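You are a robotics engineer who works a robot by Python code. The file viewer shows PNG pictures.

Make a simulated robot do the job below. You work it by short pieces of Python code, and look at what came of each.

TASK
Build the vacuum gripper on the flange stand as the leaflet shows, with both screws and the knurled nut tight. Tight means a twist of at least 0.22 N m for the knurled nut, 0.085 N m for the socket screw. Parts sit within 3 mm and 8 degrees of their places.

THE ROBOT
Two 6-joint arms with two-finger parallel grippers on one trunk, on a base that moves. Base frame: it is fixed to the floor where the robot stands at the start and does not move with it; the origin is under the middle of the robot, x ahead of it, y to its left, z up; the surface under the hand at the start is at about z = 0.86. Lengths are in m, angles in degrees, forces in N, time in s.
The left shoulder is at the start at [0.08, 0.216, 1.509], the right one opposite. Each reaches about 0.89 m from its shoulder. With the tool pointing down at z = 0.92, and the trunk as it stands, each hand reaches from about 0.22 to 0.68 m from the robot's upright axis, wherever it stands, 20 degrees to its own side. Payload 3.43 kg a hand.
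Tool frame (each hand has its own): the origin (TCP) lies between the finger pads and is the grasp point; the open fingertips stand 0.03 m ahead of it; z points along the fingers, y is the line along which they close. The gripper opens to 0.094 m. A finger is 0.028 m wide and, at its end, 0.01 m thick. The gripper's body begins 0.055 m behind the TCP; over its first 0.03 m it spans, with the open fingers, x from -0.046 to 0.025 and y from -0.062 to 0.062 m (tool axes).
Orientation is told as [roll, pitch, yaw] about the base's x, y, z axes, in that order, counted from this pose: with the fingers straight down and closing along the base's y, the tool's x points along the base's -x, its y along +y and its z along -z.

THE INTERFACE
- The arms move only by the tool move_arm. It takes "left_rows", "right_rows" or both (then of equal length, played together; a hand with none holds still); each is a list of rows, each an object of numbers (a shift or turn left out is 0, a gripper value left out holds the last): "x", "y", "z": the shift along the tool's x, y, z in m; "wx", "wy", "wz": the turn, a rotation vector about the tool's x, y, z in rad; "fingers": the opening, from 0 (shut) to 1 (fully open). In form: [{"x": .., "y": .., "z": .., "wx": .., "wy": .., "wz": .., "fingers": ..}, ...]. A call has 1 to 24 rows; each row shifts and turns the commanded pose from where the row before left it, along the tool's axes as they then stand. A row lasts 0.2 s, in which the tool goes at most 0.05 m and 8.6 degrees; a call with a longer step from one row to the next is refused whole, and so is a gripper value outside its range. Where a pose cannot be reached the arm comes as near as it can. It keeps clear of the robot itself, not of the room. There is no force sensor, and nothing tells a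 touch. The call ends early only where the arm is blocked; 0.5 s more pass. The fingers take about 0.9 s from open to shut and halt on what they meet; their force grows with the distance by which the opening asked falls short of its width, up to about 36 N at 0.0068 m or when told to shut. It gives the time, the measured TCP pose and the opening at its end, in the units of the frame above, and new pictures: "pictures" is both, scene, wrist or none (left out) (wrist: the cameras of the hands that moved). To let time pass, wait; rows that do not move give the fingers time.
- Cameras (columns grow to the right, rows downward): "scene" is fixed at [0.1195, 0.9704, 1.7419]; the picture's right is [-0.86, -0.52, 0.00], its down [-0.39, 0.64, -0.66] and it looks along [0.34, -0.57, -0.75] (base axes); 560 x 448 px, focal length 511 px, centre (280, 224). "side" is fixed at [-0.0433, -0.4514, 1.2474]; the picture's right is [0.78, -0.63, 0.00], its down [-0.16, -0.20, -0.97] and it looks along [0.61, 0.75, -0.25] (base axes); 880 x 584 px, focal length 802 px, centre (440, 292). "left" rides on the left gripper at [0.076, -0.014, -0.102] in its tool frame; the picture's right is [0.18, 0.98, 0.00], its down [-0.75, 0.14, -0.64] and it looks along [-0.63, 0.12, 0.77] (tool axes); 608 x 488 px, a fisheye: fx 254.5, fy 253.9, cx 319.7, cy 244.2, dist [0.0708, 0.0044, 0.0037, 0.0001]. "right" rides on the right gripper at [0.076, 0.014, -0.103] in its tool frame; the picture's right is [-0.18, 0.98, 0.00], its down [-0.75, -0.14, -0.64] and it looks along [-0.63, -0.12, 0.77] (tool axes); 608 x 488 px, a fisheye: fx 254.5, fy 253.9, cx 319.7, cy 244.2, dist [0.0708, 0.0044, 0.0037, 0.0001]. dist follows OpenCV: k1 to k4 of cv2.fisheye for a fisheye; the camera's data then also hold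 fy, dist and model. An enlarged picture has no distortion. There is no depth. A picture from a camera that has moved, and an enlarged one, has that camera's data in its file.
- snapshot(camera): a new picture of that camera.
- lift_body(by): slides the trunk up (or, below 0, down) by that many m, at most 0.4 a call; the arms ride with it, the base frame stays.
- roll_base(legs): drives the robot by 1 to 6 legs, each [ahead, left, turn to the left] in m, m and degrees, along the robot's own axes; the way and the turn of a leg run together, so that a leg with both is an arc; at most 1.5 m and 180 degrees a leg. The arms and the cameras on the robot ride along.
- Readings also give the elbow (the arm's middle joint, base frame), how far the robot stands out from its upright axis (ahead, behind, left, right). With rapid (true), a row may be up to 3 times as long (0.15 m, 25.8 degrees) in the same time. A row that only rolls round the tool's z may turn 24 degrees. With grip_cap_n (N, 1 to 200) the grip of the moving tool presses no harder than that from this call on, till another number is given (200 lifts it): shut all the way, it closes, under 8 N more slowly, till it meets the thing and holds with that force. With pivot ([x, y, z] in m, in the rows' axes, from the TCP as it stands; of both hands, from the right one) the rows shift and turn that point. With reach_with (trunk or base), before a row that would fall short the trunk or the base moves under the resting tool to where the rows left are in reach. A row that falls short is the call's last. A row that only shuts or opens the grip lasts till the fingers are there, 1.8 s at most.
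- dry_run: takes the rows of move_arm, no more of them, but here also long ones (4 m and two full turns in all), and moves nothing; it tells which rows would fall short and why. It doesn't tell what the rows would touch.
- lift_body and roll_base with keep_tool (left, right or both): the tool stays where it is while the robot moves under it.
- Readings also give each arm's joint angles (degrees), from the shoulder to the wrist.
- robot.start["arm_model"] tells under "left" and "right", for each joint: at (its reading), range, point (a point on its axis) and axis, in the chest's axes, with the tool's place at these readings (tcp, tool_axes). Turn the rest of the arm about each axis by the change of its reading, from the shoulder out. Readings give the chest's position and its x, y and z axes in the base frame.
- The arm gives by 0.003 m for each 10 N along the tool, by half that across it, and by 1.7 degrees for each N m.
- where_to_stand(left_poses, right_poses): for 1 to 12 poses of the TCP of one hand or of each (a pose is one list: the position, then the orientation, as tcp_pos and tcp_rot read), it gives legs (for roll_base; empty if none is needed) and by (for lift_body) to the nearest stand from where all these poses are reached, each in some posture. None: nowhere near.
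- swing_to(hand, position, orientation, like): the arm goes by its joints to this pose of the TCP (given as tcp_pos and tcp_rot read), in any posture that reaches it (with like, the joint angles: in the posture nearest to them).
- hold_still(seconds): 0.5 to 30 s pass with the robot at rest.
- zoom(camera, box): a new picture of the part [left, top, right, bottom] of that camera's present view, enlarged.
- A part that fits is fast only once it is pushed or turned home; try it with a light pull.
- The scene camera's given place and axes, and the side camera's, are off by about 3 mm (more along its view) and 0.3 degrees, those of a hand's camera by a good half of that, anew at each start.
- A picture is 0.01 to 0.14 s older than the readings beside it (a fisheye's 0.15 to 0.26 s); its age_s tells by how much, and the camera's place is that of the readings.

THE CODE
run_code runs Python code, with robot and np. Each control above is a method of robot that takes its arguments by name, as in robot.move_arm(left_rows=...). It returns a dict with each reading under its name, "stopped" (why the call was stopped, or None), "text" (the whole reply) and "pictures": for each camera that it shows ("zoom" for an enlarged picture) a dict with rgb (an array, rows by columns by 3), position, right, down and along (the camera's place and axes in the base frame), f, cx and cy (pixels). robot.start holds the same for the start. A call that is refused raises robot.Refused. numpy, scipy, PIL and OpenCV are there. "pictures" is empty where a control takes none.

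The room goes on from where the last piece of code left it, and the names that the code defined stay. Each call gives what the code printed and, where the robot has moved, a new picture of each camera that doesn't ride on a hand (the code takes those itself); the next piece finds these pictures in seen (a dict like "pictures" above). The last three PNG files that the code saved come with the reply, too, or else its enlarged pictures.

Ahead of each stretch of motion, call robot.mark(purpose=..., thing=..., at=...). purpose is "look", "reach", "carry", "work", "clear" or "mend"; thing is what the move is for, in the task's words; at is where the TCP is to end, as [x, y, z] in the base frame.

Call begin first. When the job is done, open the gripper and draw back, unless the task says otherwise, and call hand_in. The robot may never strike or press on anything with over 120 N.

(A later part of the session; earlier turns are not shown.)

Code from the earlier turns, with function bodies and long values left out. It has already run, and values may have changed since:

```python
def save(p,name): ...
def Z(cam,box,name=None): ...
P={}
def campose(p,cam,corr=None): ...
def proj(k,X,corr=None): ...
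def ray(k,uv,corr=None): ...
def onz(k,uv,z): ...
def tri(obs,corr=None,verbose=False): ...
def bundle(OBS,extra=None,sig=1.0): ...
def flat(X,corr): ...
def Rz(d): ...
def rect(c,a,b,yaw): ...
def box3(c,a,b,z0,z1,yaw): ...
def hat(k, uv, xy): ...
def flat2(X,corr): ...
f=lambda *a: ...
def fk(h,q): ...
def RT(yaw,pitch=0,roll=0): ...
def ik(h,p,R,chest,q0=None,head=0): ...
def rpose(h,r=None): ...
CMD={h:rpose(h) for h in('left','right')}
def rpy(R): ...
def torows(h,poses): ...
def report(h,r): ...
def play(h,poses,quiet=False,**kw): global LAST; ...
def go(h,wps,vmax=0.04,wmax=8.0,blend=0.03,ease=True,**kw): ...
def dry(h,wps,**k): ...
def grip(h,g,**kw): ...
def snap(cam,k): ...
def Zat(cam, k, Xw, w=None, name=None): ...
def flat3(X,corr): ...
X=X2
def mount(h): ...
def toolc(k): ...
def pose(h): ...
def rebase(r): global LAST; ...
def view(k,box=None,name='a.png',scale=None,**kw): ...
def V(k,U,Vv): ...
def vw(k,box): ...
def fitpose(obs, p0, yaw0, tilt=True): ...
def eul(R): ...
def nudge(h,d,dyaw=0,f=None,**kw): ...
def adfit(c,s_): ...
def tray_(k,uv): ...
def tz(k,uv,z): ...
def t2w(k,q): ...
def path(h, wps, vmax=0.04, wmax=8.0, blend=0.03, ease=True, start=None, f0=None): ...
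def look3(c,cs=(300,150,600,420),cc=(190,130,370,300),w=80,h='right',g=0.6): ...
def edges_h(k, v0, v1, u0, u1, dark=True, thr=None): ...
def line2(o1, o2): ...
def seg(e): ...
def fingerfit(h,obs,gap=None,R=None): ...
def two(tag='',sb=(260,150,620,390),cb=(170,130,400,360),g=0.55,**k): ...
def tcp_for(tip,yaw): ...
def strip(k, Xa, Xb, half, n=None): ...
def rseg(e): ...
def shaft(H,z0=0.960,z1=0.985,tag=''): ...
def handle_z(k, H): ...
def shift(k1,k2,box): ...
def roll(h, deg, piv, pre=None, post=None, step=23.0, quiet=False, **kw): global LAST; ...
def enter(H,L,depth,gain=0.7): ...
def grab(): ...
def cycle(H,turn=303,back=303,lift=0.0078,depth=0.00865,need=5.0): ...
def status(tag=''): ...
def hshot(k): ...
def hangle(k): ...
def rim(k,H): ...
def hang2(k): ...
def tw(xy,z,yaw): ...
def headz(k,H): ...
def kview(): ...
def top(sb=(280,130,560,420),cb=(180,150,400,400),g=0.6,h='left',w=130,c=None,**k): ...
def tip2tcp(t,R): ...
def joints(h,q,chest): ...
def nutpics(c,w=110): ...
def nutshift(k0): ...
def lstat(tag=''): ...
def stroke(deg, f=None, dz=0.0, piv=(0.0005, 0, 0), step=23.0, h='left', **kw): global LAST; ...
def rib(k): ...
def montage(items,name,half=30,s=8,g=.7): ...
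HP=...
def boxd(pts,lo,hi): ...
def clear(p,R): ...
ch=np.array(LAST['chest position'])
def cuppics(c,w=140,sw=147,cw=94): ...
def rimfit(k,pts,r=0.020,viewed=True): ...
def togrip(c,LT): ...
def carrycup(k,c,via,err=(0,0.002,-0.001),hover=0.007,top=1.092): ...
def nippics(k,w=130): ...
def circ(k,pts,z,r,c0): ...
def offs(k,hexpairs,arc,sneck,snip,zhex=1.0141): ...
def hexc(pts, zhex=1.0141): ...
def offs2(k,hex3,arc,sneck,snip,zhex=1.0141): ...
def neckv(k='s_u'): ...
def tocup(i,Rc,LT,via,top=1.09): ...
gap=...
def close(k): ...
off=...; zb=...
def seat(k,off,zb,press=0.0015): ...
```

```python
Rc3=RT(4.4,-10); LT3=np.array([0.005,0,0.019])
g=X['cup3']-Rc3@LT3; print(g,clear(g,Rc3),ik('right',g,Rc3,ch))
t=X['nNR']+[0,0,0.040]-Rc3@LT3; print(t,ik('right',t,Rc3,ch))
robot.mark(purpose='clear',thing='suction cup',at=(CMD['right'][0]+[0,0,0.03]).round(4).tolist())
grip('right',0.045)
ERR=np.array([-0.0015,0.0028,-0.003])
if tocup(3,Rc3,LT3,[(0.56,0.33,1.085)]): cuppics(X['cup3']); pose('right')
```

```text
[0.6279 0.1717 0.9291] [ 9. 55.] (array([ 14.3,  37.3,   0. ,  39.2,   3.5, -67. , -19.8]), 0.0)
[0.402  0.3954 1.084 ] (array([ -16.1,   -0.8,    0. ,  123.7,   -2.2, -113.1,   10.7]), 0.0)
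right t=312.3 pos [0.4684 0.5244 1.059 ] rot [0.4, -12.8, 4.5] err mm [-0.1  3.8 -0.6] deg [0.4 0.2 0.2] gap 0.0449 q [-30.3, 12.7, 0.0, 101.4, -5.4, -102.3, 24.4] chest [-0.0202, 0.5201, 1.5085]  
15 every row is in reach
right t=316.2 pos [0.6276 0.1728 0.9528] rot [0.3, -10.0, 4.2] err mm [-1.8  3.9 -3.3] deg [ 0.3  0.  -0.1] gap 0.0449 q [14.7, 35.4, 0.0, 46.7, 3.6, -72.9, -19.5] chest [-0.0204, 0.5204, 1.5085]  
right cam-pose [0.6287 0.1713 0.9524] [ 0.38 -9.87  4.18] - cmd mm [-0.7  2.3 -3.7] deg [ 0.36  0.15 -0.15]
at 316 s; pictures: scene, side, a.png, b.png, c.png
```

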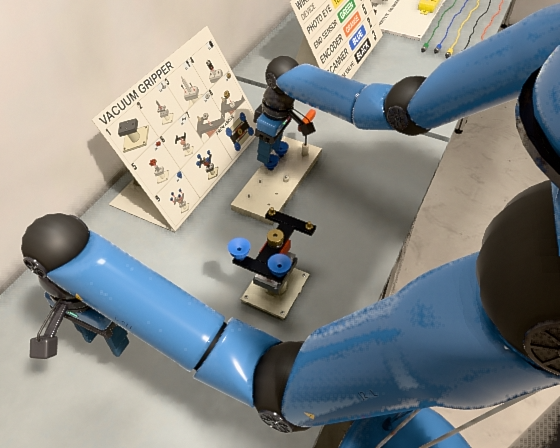

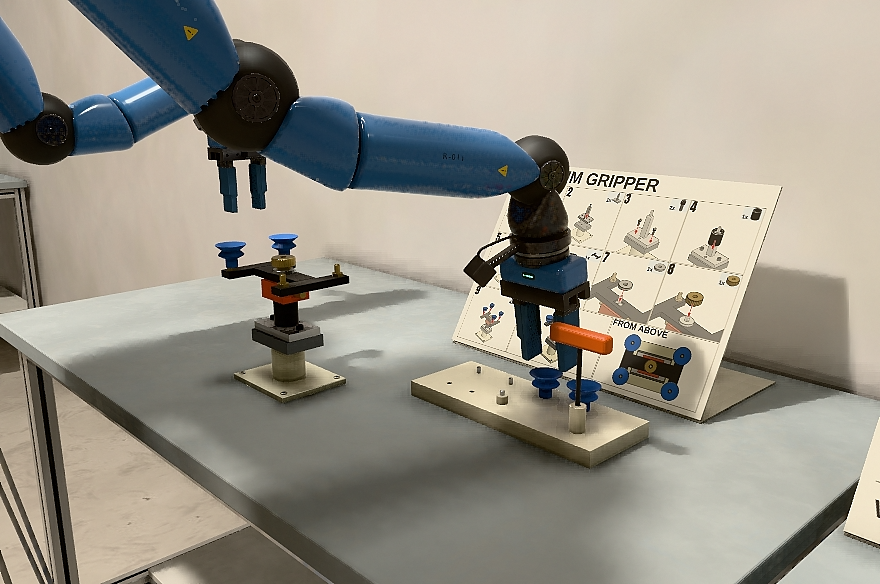

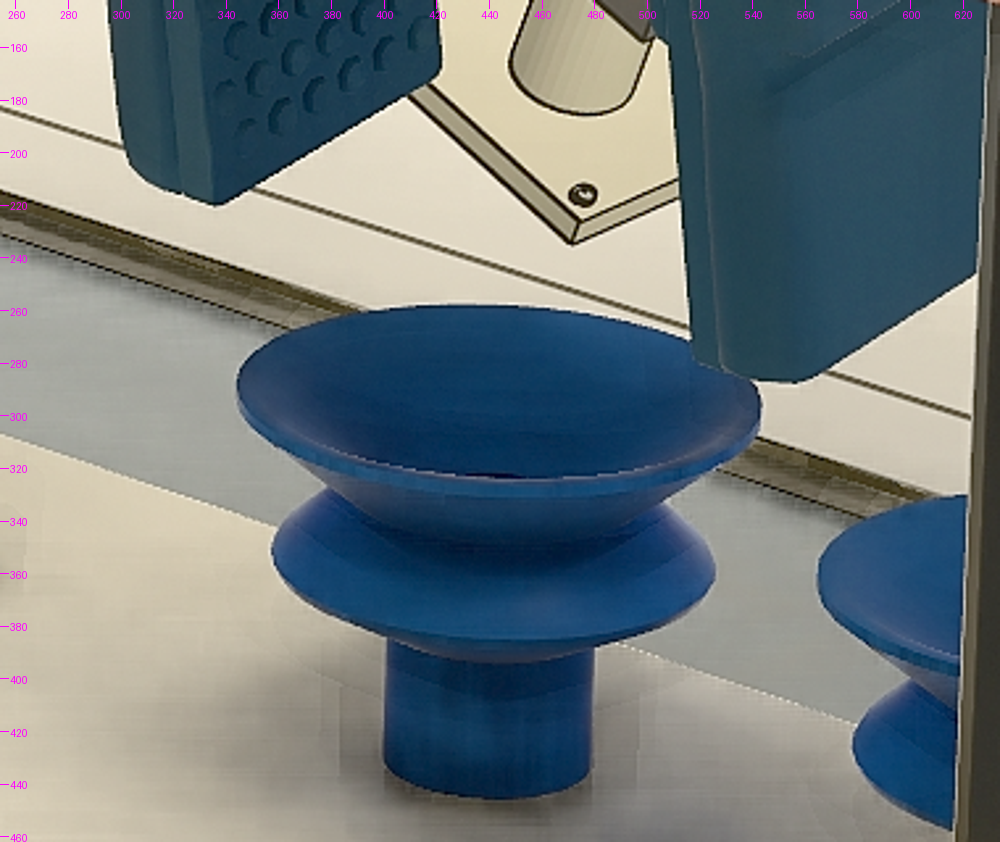

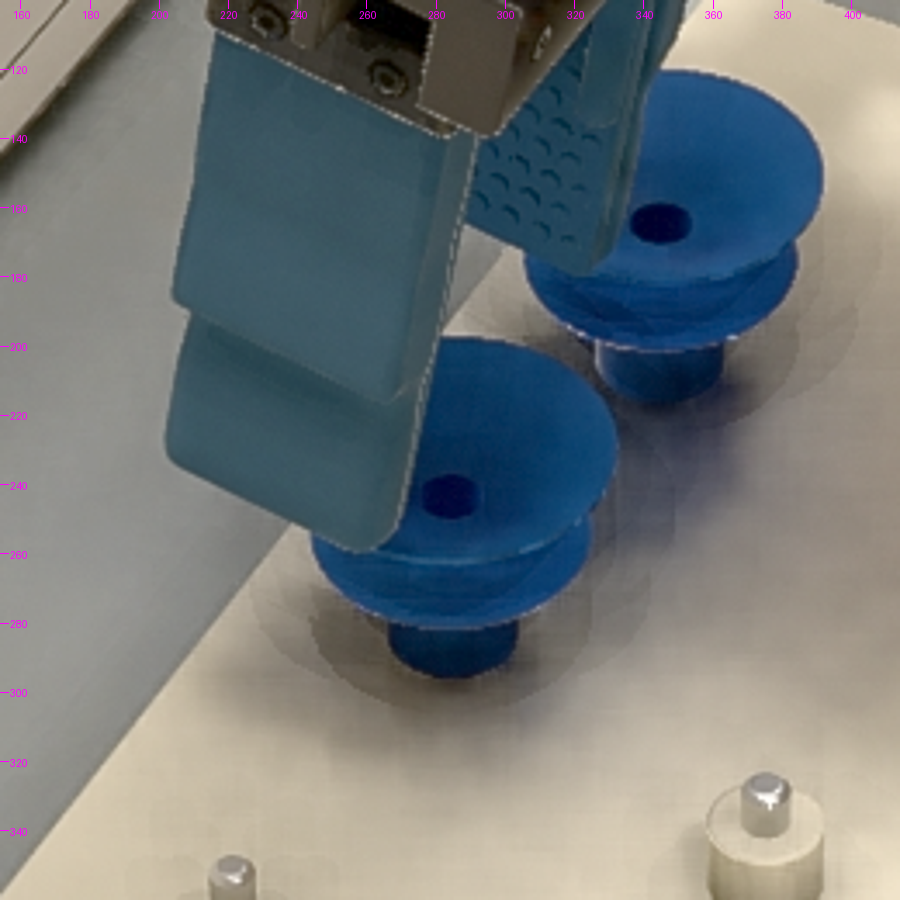

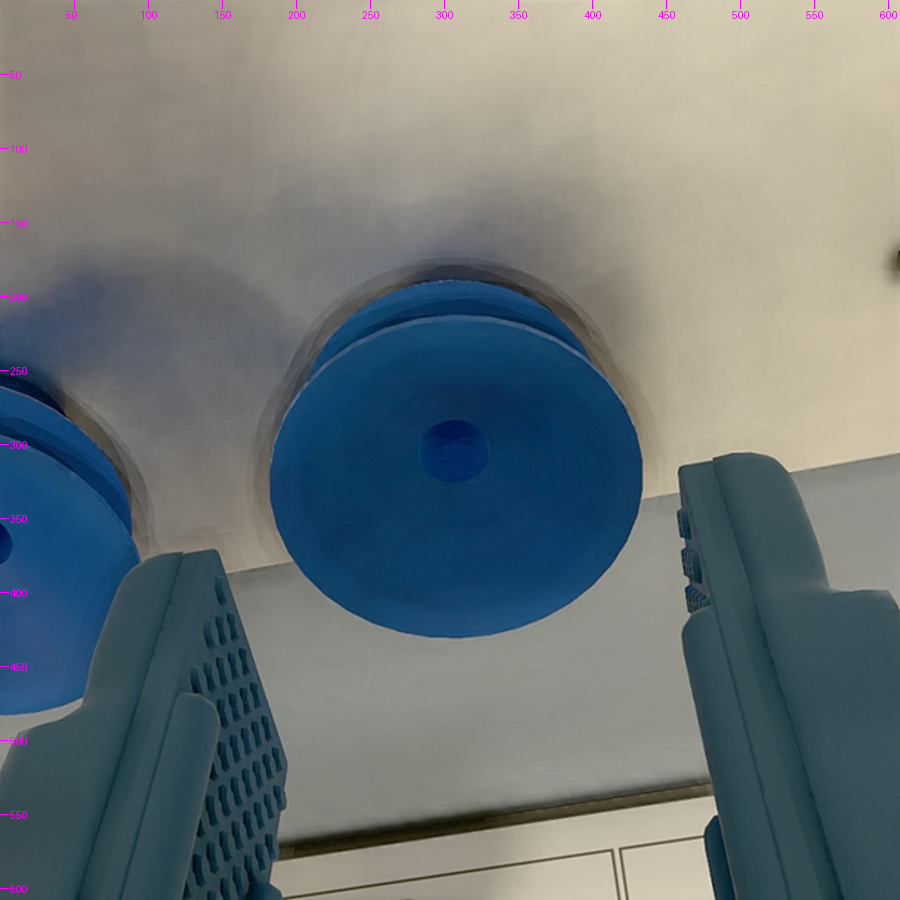

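```python
c=rimfit('R_u',[(270,482),(642,473),(450,638),(325,592),(590,585),(282,428),(631,420)])
if abs(c[1])<0.003:
    togrip(c,LT3)
    r=grip('right',0.0,grip_cap_n=25)
    cuppics(X['cup3']); P['R_held']=P['R_u']; P['c_key']=Z('scene',[250,95,335,170])
    if 0.037<r['right_finger_gap']<0.041 and carrycup('NR',LT3+[0,-0.0003,0],[(0.57,0.25,1.05),(0.48,0.33,1.085)],err=(0.0,0.0028,-0.001),hover=0.004,top=1.086): close('NR'); pose('right'); view('c_key',None,'b.png',gamma=.7)
```

```text
lip in tool [ 8.86  0.07 42.64] res [ 0.04 -0.02  0.18 -0.1  -0.14 -0.03  0.08]
move [  0.2   0.5 -23.9]
right t=317.3 pos [0.6286 0.1728 0.9284] rot [0.3, -10.0, 4.2] err mm [-1.   3.3 -3.7] deg [ 0.3  0.  -0.1] gap 0.0449 q [14.6, 37.9, 0.0, 37.8, 3.8, -66.4, -19.9] chest [-0.0201, 0.5199, 1.5085]  
right t=318.1 pos [0.6287 0.1733 0.9268] rot [0.3, -9.9, 4.2] err mm [-0.9  3.8 -5.3] deg [ 0.3  0.1 -0.1] gap 0.0391 q [14.6, 37.6, 0.0, 38.4, 3.7, -66.8, -19.8] chest [-0.0202, 0.5199, 1.5085]  
11 every row is in reach
right t=320.8 pos [0.4013 0.3937 1.0777] rot [0.3, -9.9, 4.2] err mm [-0.7  0.8 -1.3] deg [ 0.3  0.1 -0.1] gap 0.0391 q [-15.4, -1.7, 0.0, 123.3, -1.7, -111.9, 10.5] chest [-0.0199, 0.5199, 1.5085]  
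right cam-pose [0.4015 0.3937 1.0782] [ 0.3  -9.69  4.19] - cmd mm [-0.5  0.9 -0.8] deg [ 0.27  0.34 -0.16]
at 321 s; pictures: scene, side, a.png, c.png, b.png
```

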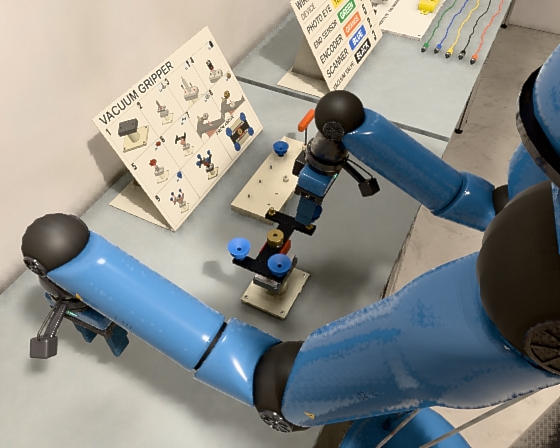

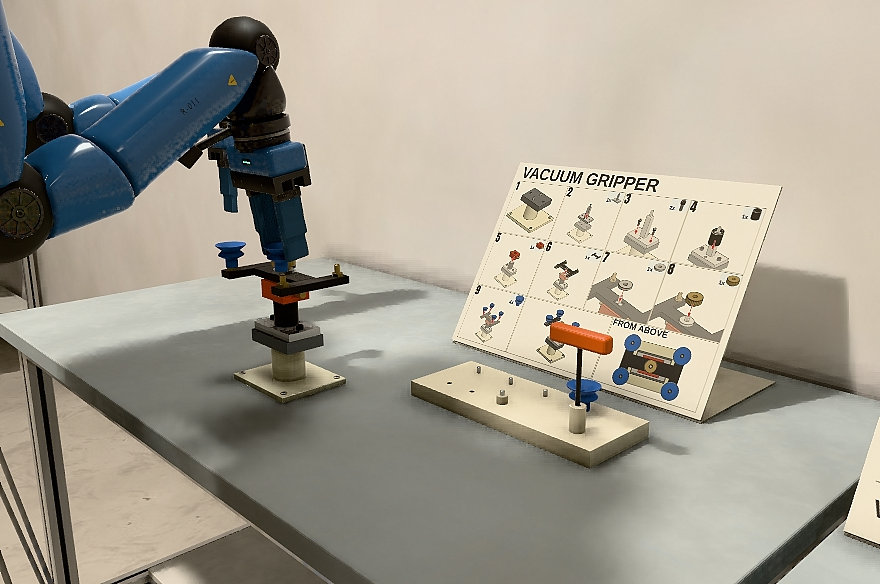

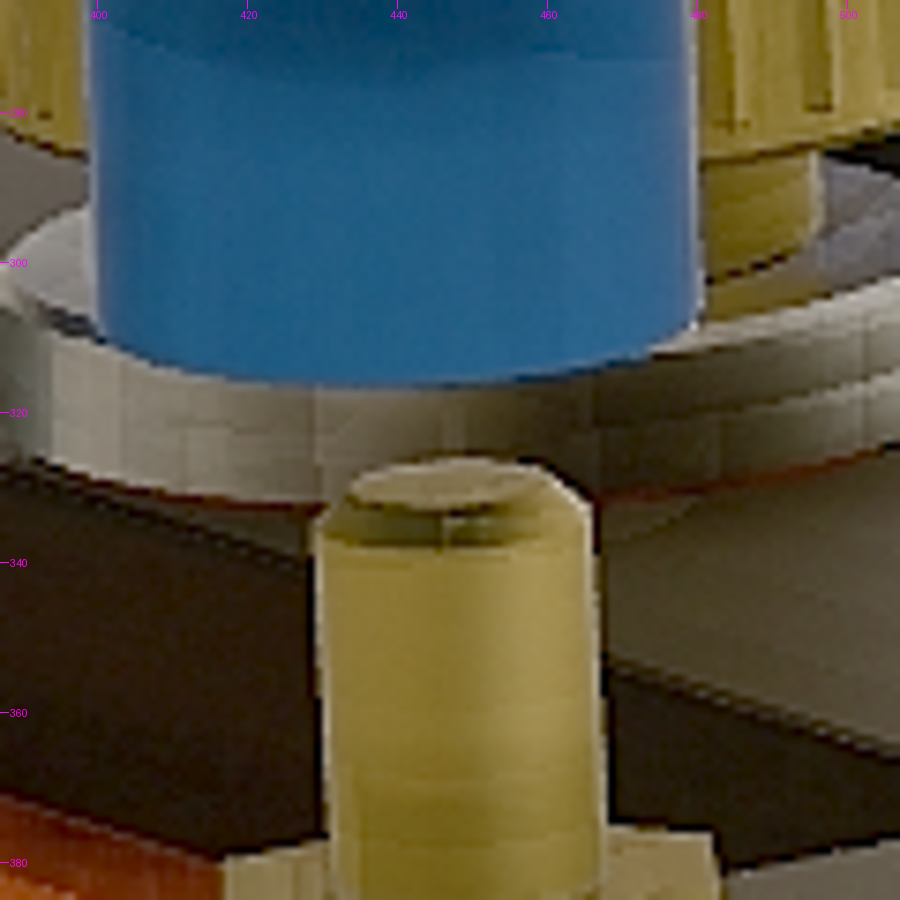

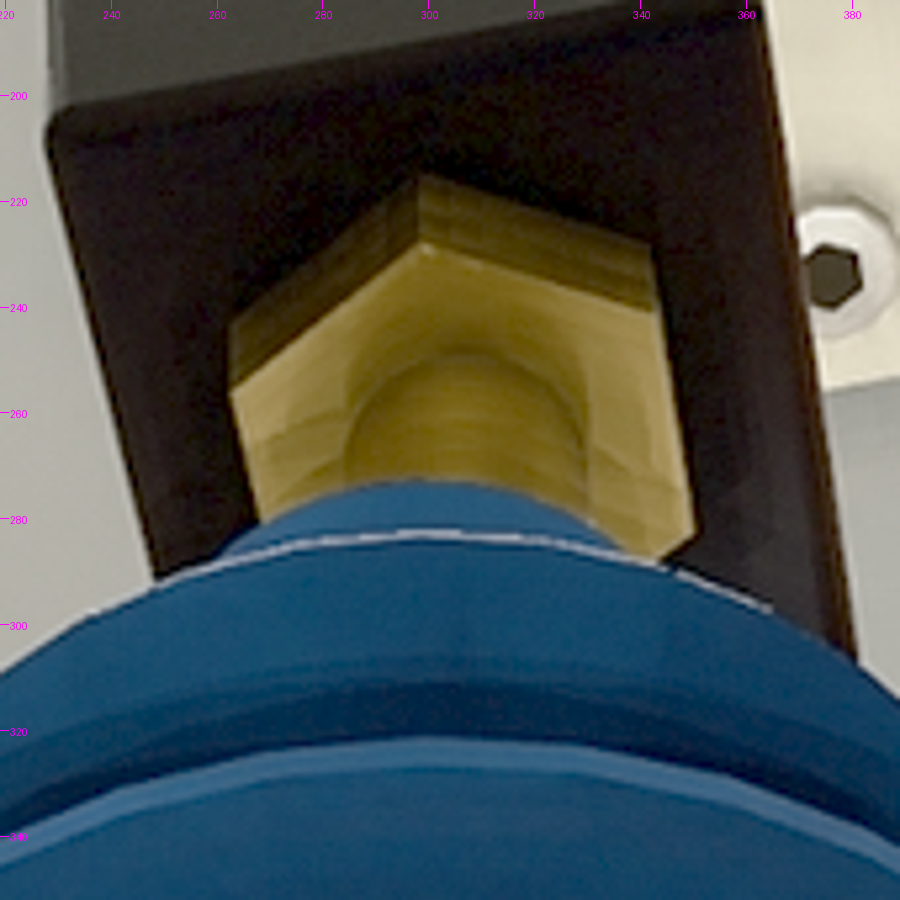

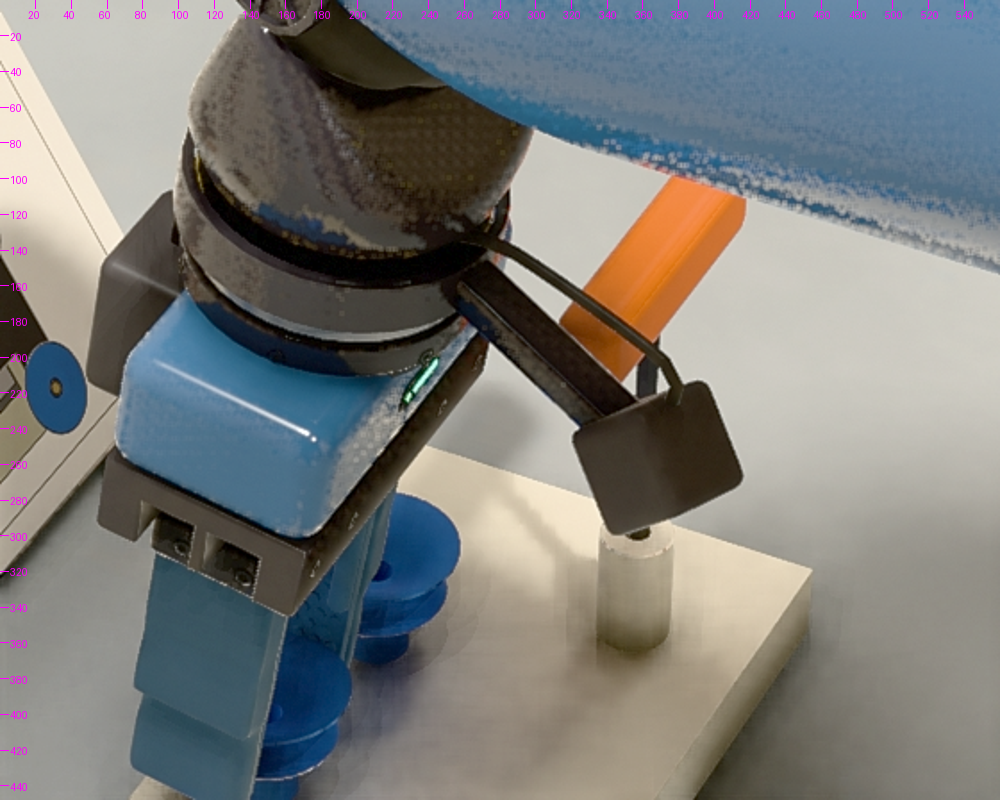

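```python
off,gap=offs('NR',[(232,392),(696,532)],[(218,557),(260,523),(320,495),(420,478),(500,485),(570,510),(625,549)],(440.4,307.5),(446.7,329.4),zhex=1.0133)
nudge('right',[-off[0],-off[1],-(gap-0.001)],vmax=0.005); close('NR')
```

```text
gap mm 4.6 hand cam alone [-1.51 -1.67] [-0.02  0.03  0.   -0.03  0.    0.02 -0.01] side lateral -1.01 joint [-2.03 -1.71]
right t=321.5 pos [0.4029 0.3977 1.0743] rot [0.3, -9.9, 4.2] err mm [-1.1  3.1 -1.1] deg [ 0.3  0.1 -0.1] gap 0.0391 q [-15.7, -1.4, 0.0, 122.3, -1.8, -111.2, 10.9] chest [-0.0199, 0.5201, 1.5085]
at 322 s; pictures: scene, side, b.png, a.png, c.png
```

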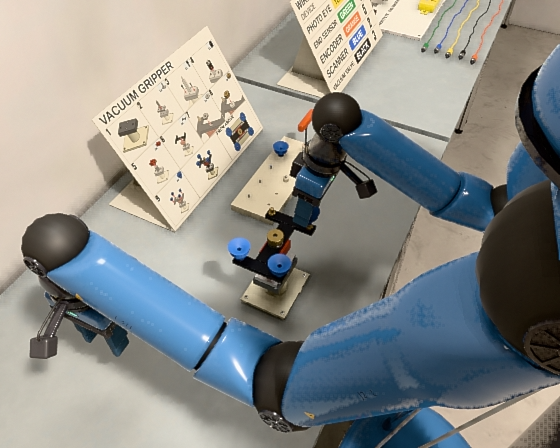

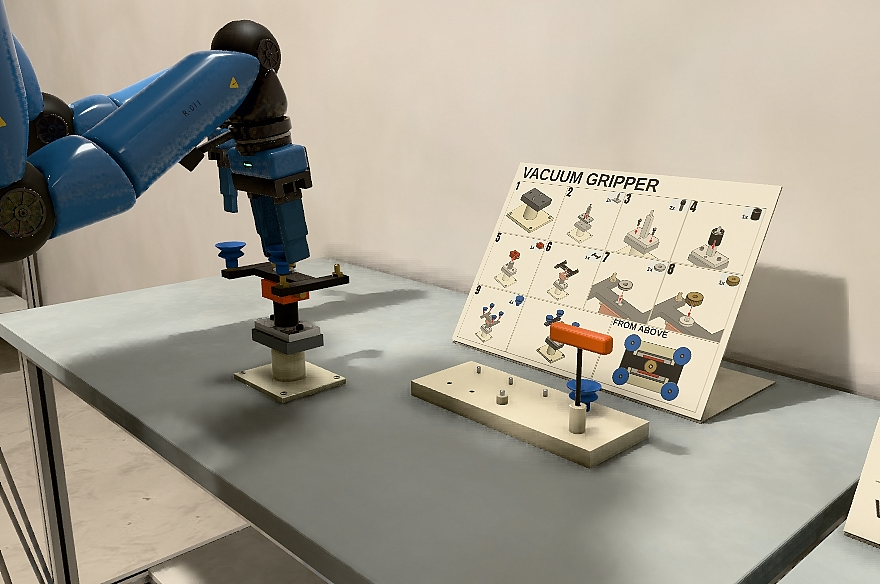

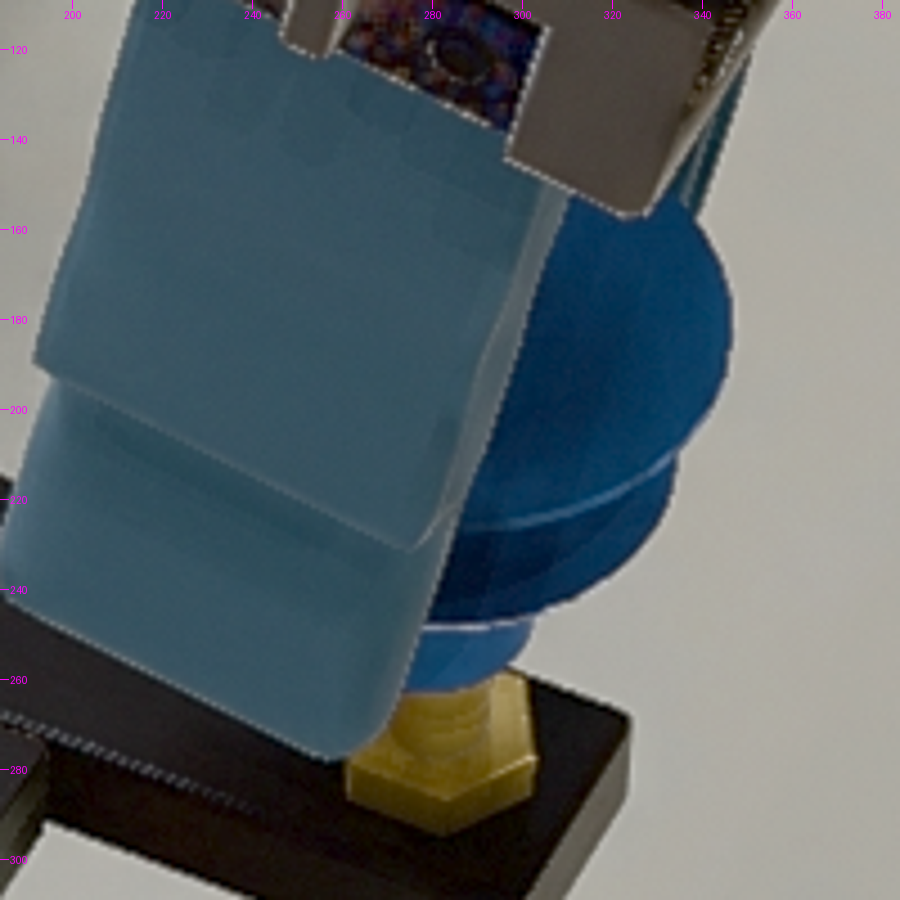

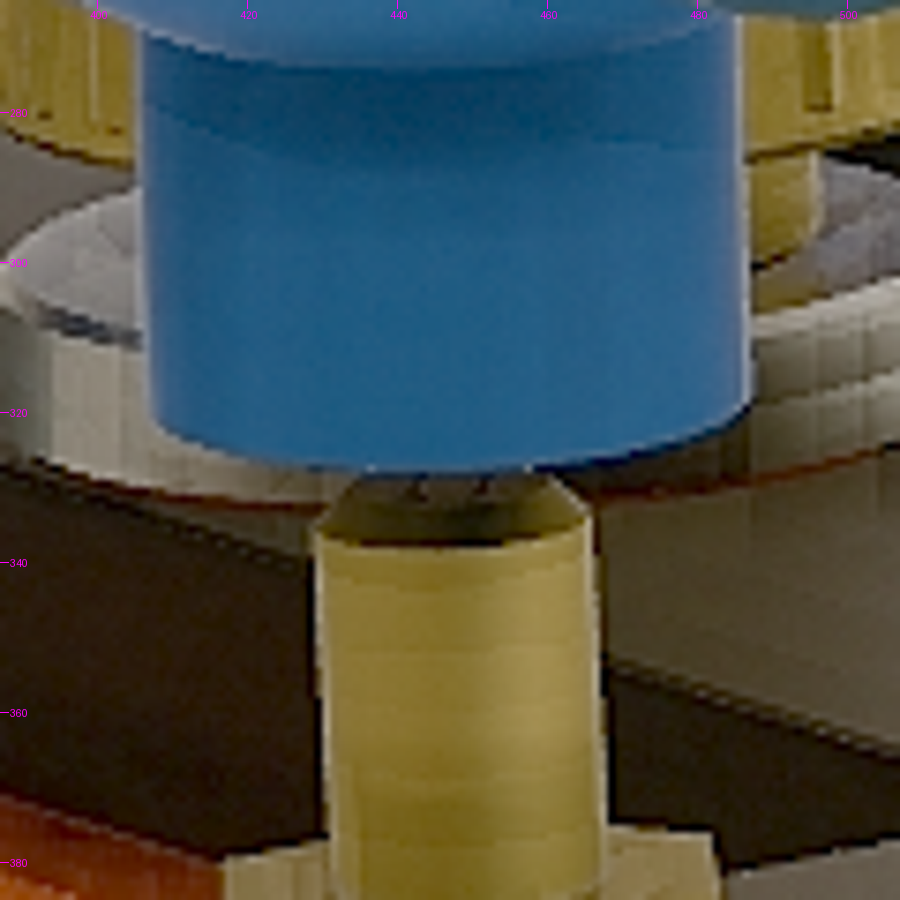

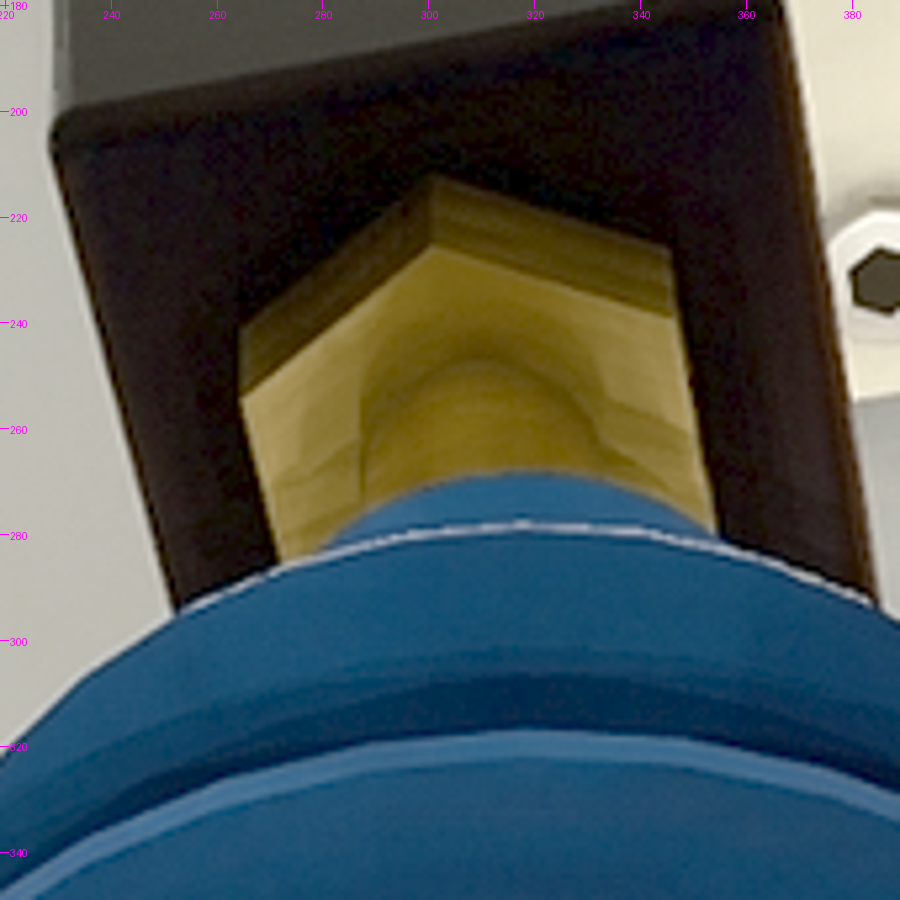

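```python
off,zb=offs2('NR',[(241,402),(435,247),(676,318)],[(322,548),(360,516),(425,486),(520,470),(600,478),(665,503),(715,538)],(447.2,319.3),(446.7,329.4),zhex=1.0133)
if np.linalg.norm(off)<0.0016:
    p,R=CMD['right']; d=np.array([-off[0],-off[1],0]); dz=zb-1.0133+0.0015
    play('right',[(p+d+[0,0,-0.0008],R,0.0),(p+d+[0,0,-0.003],R,0.0),(p+d+[0,0,-0.007],R,0.0),(p+d+[0,0,-0.012],R,0.0),(p+d+[0,0,-dz],R,0.0)])
    nippics('NR')
```

```text
neck z 1.0265 hand cam alone [-0.08  0.85] [-0.08  0.02  0.02  0.03  0.05 -0.   -0.07] side lateral 0.21 joint [0.71 0.91]
right t=323.0 pos [0.4008 0.3955 1.0611] rot [-0.1, -9.8, 4.4] err mm [-2.5  1.8  0.4] deg [-0.1  0.2 -0. ] gap 0.0391 q [-15.9, -2.3, 0.0, 120.7, -2.3, -108.8, 11.0] chest [-0.0209, 0.5192, 1.5093]
at 323 s; pictures: scene, side, a.png, b.png, c.png
```

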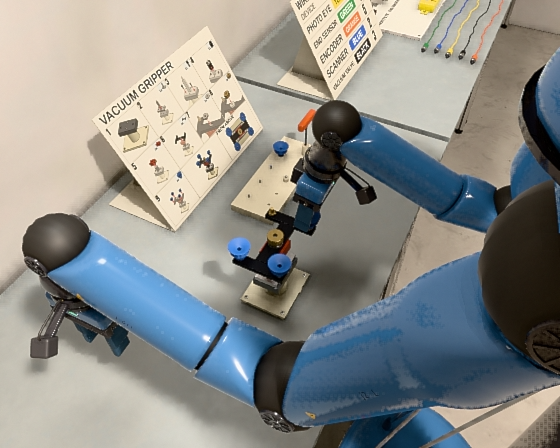

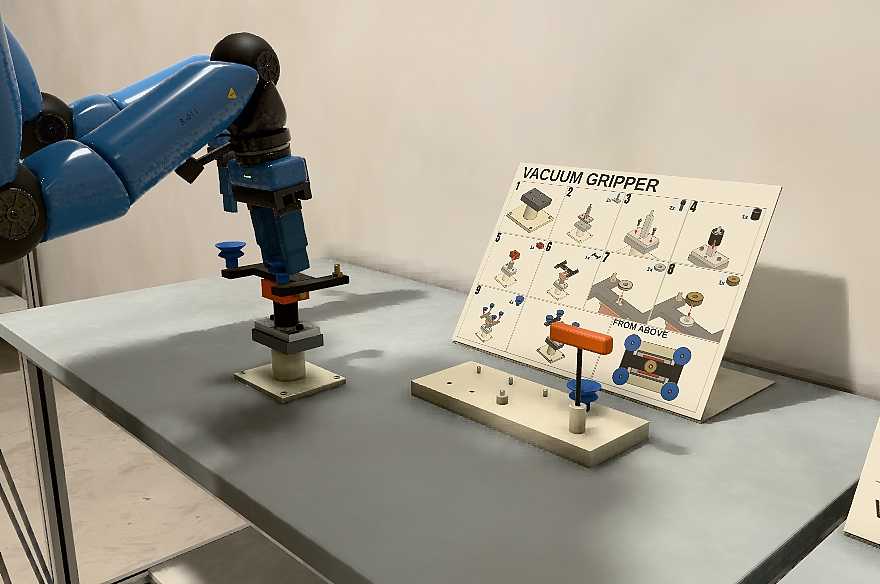

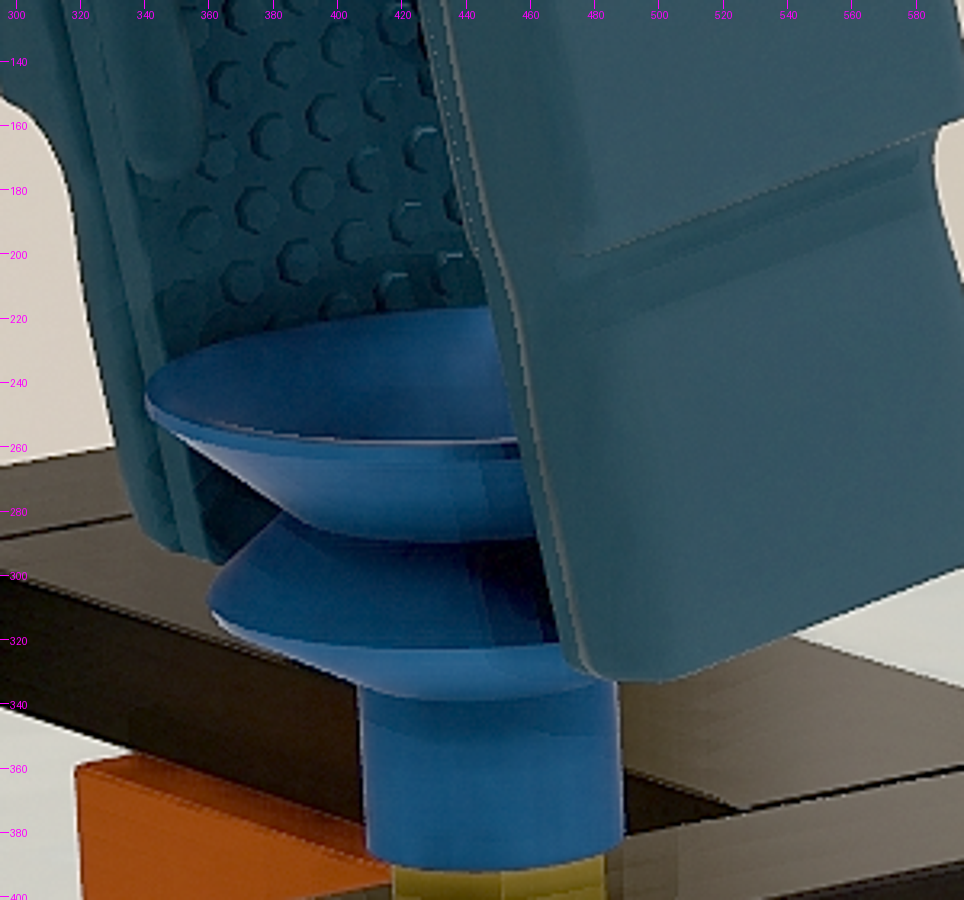

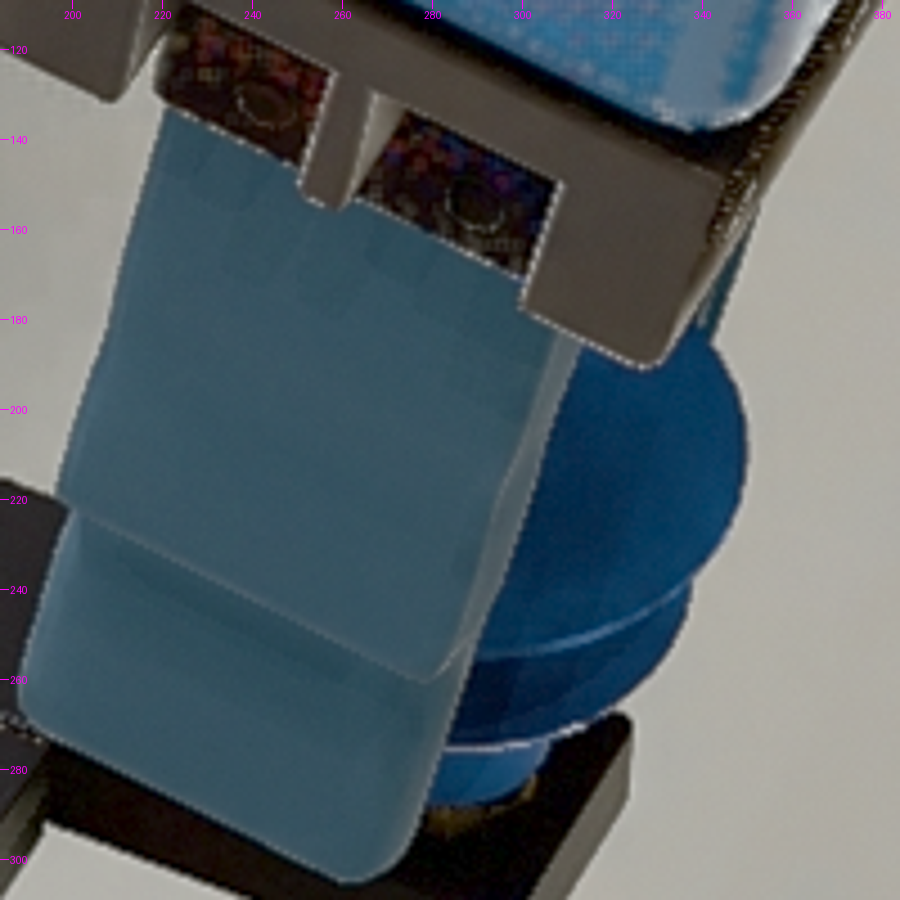

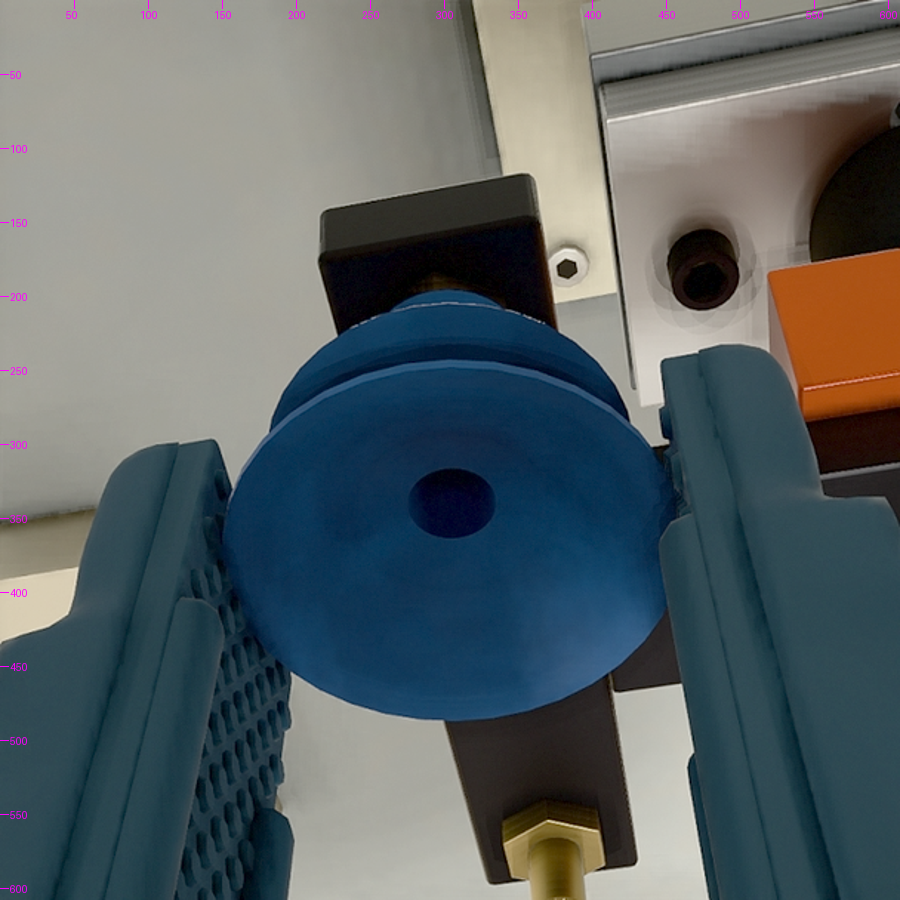

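```python
for yaw in (4.4,8):
  for tilt in (9,10,11):
    for lt in ([0.003,0,0.021],[0.005,0,0.021],[0.005,0,0.023]):
        R4=RT(yaw,-tilt); g=X['cup4']-R4@np.array(lt); q,e=ik('right',g-ERR,R4,ch); print(yaw,tilt,lt,np.round(g,4),clear(g,R4),q[3],e)
```

```text
4.4 9 [0.003, 0, 0.021] [0.6301 0.1158 0.931 ] [ 8. 26.] 19.8 0.0
4.4 9 [0.005, 0, 0.021] [0.6321 0.1159 0.9313] [10. 24.] 14.1 0.0
4.4 9 [0.005, 0, 0.023] [0.6318 0.1159 0.9332] [10. 26.] 19.8 0.0
4.4 10 [0.003, 0, 0.021] [0.6298 0.1157 0.9309] [ 7. 26.] 25.0 0.0
4.4 10 [0.005, 0, 0.021] [0.6317 0.1159 0.9313] [ 9. 25.] 22.8 0.0
4.4 10 [0.005, 0, 0.023] [0.6314 0.1159 0.9333] [ 9. 26.] 25.0 0.0
4.4 11 [0.003, 0, 0.021] [0.6294 0.1157 0.9309] [ 5. 27.] 28.5 0.0
4.4 11 [0.005, 0, 0.021] [0.6314 0.1159 0.9313] [ 7. 25.] 26.9 0.0
4.4 11 [0.005, 0, 0.023] [0.631  0.1158 0.9333] [ 7. 27.] 28.6 0.0
8 9 [0.003, 0, 0.021] [0.6301 0.1158 0.931 ] [ 8. 25.] 17.5 0.0
8 9 [0.005, 0, 0.021] [0.6321 0.116  0.9313] [10. 24.] 12.5 0.6
8 9 [0.005, 0, 0.023] [0.6318 0.116  0.9332] [10. 26.] 17.5 0.0
8 10 [0.003, 0, 0.021] [0.6298 0.1157 0.9309] [ 7. 26.] 23.6 0.0
8 10 [0.005, 0, 0.021] [0.6317 0.116  0.9313] [ 9. 25.] 21.2 0.0
8 10 [0.005, 0, 0.023] [0.6314 0.1159 0.9333] [ 9. 26.] 23.7 0.0
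8 11 [0.003, 0, 0.021] [0.6294 0.1156 0.9309] [ 5. 26.] 27.3 0.0
8 11 [0.005, 0, 0.021] [0.6313 0.1159 0.9313] [ 7. 25.] 25.6 0.0
8 11 [0.005, 0, 0.023] [0.631  0.1159 0.9333] [ 7. 27.] 27.5 0.0
at 323 s; pictures: none, as the robot has not moved
```

```python
LT4=np.array([0.005,0,0.021]); g=X['cup4']-Rc3@LT4
def clearall(pts):
    m=[]
    for (a,_,_),(b,R,_) in zip(pts[:-1],pts[1:]):
        for s in np.linspace(0,1,6):
            p=a+(b-a)*s; t=(HP-p)@R
            m.append(list(clear(p,R))+[boxd(t,[-0.016,-0.042,-0.06],[0.026,0.042,0.055])*1000])
    return np.round(np.min(m,axis=0))
via=[(0.52,0.29,1.082),(0.615,0.16,1.035)]
p=CMD['right'][0]
print(clearall(path('right',[(np.array(v),Rc3,None) for v in via]+[(g+[0,0,0.055],Rc3,None),(g+[0,0,0.024],Rc3,None)],blend=0.02,start=(np.array([p[0],p[1],1.085]),Rc3))))
print(clearall(path('right',[(g+[0,0,0.04],Rc3,None),(np.array([0.62,0.19,1.03]),Rc3,None),(np.array([0.53,0.34,1.086]),Rc3,None)],blend=0.02,start=(g,Rc3))))
robot.mark(purpose='clear',thing='suction cup',at=(CMD['right'][0]+[0,0,0.025]).round(4).tolist())
grip('right',0.046)
ERR=np.array([-0.0015,0.003,-0.0035])
if tocup(4,Rc3,LT4,via,top=1.085):
    cuppics(X['cup4']); pose('right'); P['c_key']=Z('scene',[250,95,335,170]); view('c_key',None,'b.png',gamma=.7)
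```

```text
[14. 43. 10.]
[13. 41. 12.]
right t=323.7 pos [0.4024 0.3969 1.0579] rot [0.5, -10.0, 4.3] err mm [-0.9  3.2 -2.8] deg [ 0.5  0.  -0. ] gap 0.0459 q [-15.7, -2.7, 0.0, 120.6, -1.7, -108.1, 11.1] chest [-0.0208, 0.52, 1.5083]  
14 every row is in reach
right t=327.4 pos [0.6317 0.1145 0.9573] rot [0.5, -10.1, 4.3] err mm [-1.5  1.6 -1.5] deg [ 0.5 -0.1 -0. ] gap 0.0459 q [20.3, 41.1, 0.0, 37.3, 4.9, -69.5, -25.7] chest [-0.0208, 0.5199, 1.5084]  
right cam-pose [0.6311 0.1137 0.957 ] [ 0.63 -9.97  4.12] - cmd mm [-2.1  0.8 -1.8] deg [ 0.61  0.07 -0.18]
at 327 s; pictures: scene, side, a.png, c.png, b.png
```

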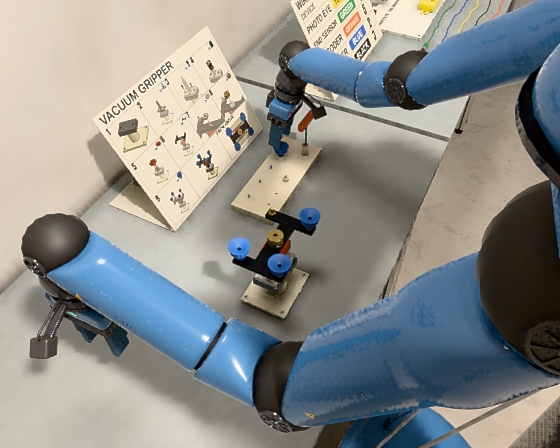

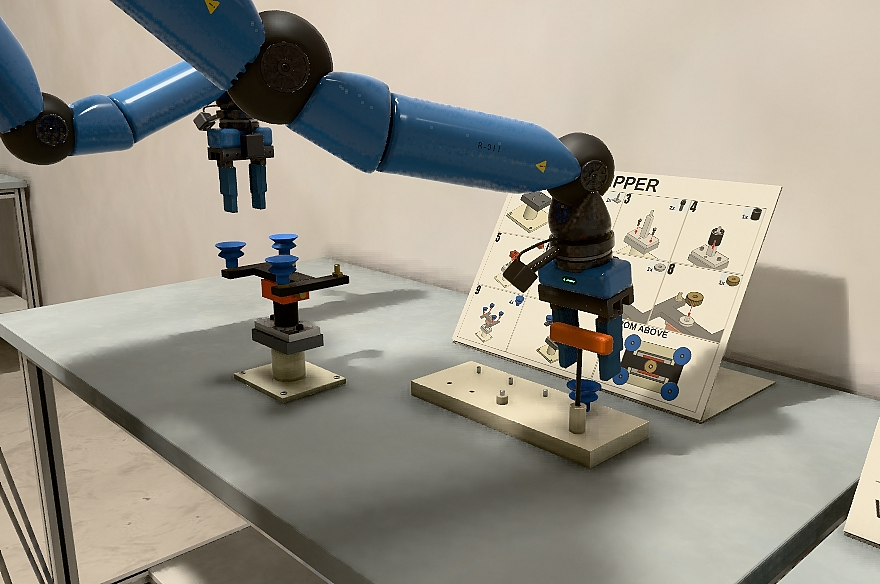

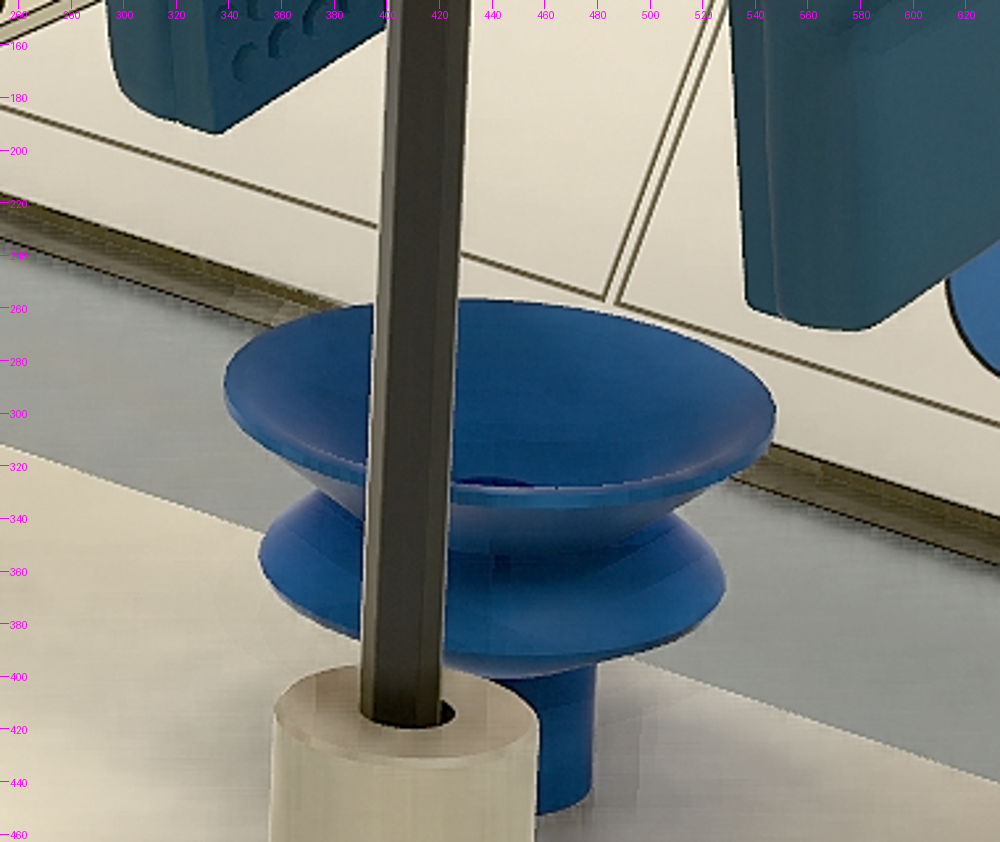

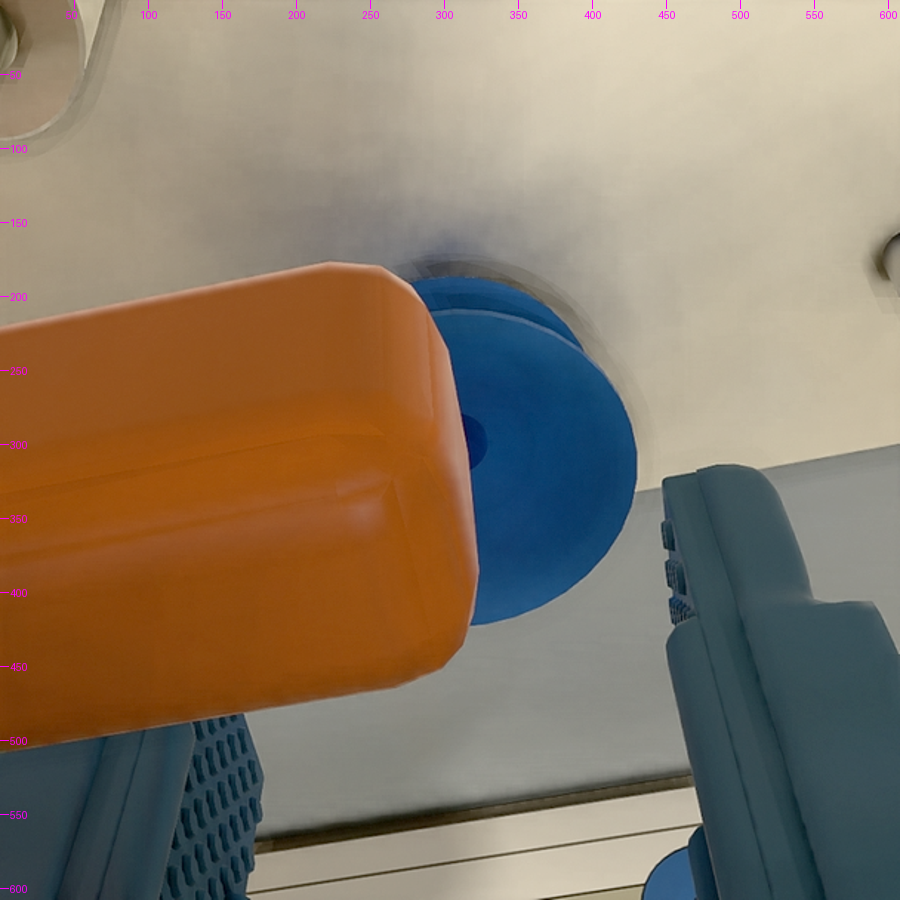

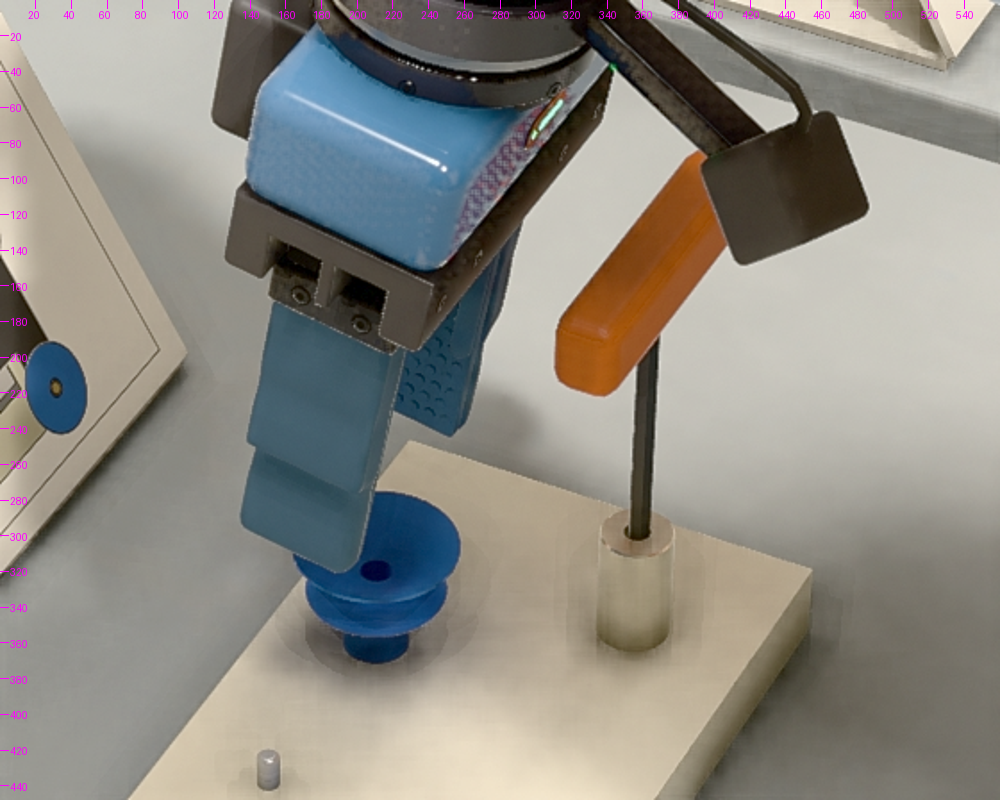

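```python
c=rimfit('R_u',[(637,465),(472,625),(590,575),(625,412),(540,608),(628,518),(590,360),(465,314),(540,329)])
p,Rt=toolc('R_u'); print(Rt.T@(X['cup4']-p)*1000); p,Rt=rpose('right'); print(Rt.T@(X['cup4']-p)*1000)
d=Rt@(c-LT4); print(d*1000, clear(p+d,Rt))
rows,_,_=torows('right',[(CMD['right'][0]+d,Rc3,None)]); print(robot.dry_run(right_rows=rows)['text'])
```

```text
lip in tool [ 8.93  2.29 46.87] res [-0.12 -0.19  0.2  -0.19  0.1   0.03  0.08  0.03  0.05]
[ 8.6877  1.6307 46.4372]
[ 9.4685  0.9783 46.6317]
[  0.4701   2.5564 -26.1343] [ 9. 24.]
every row is in reach
at 327 s; pictures: scene, side
```

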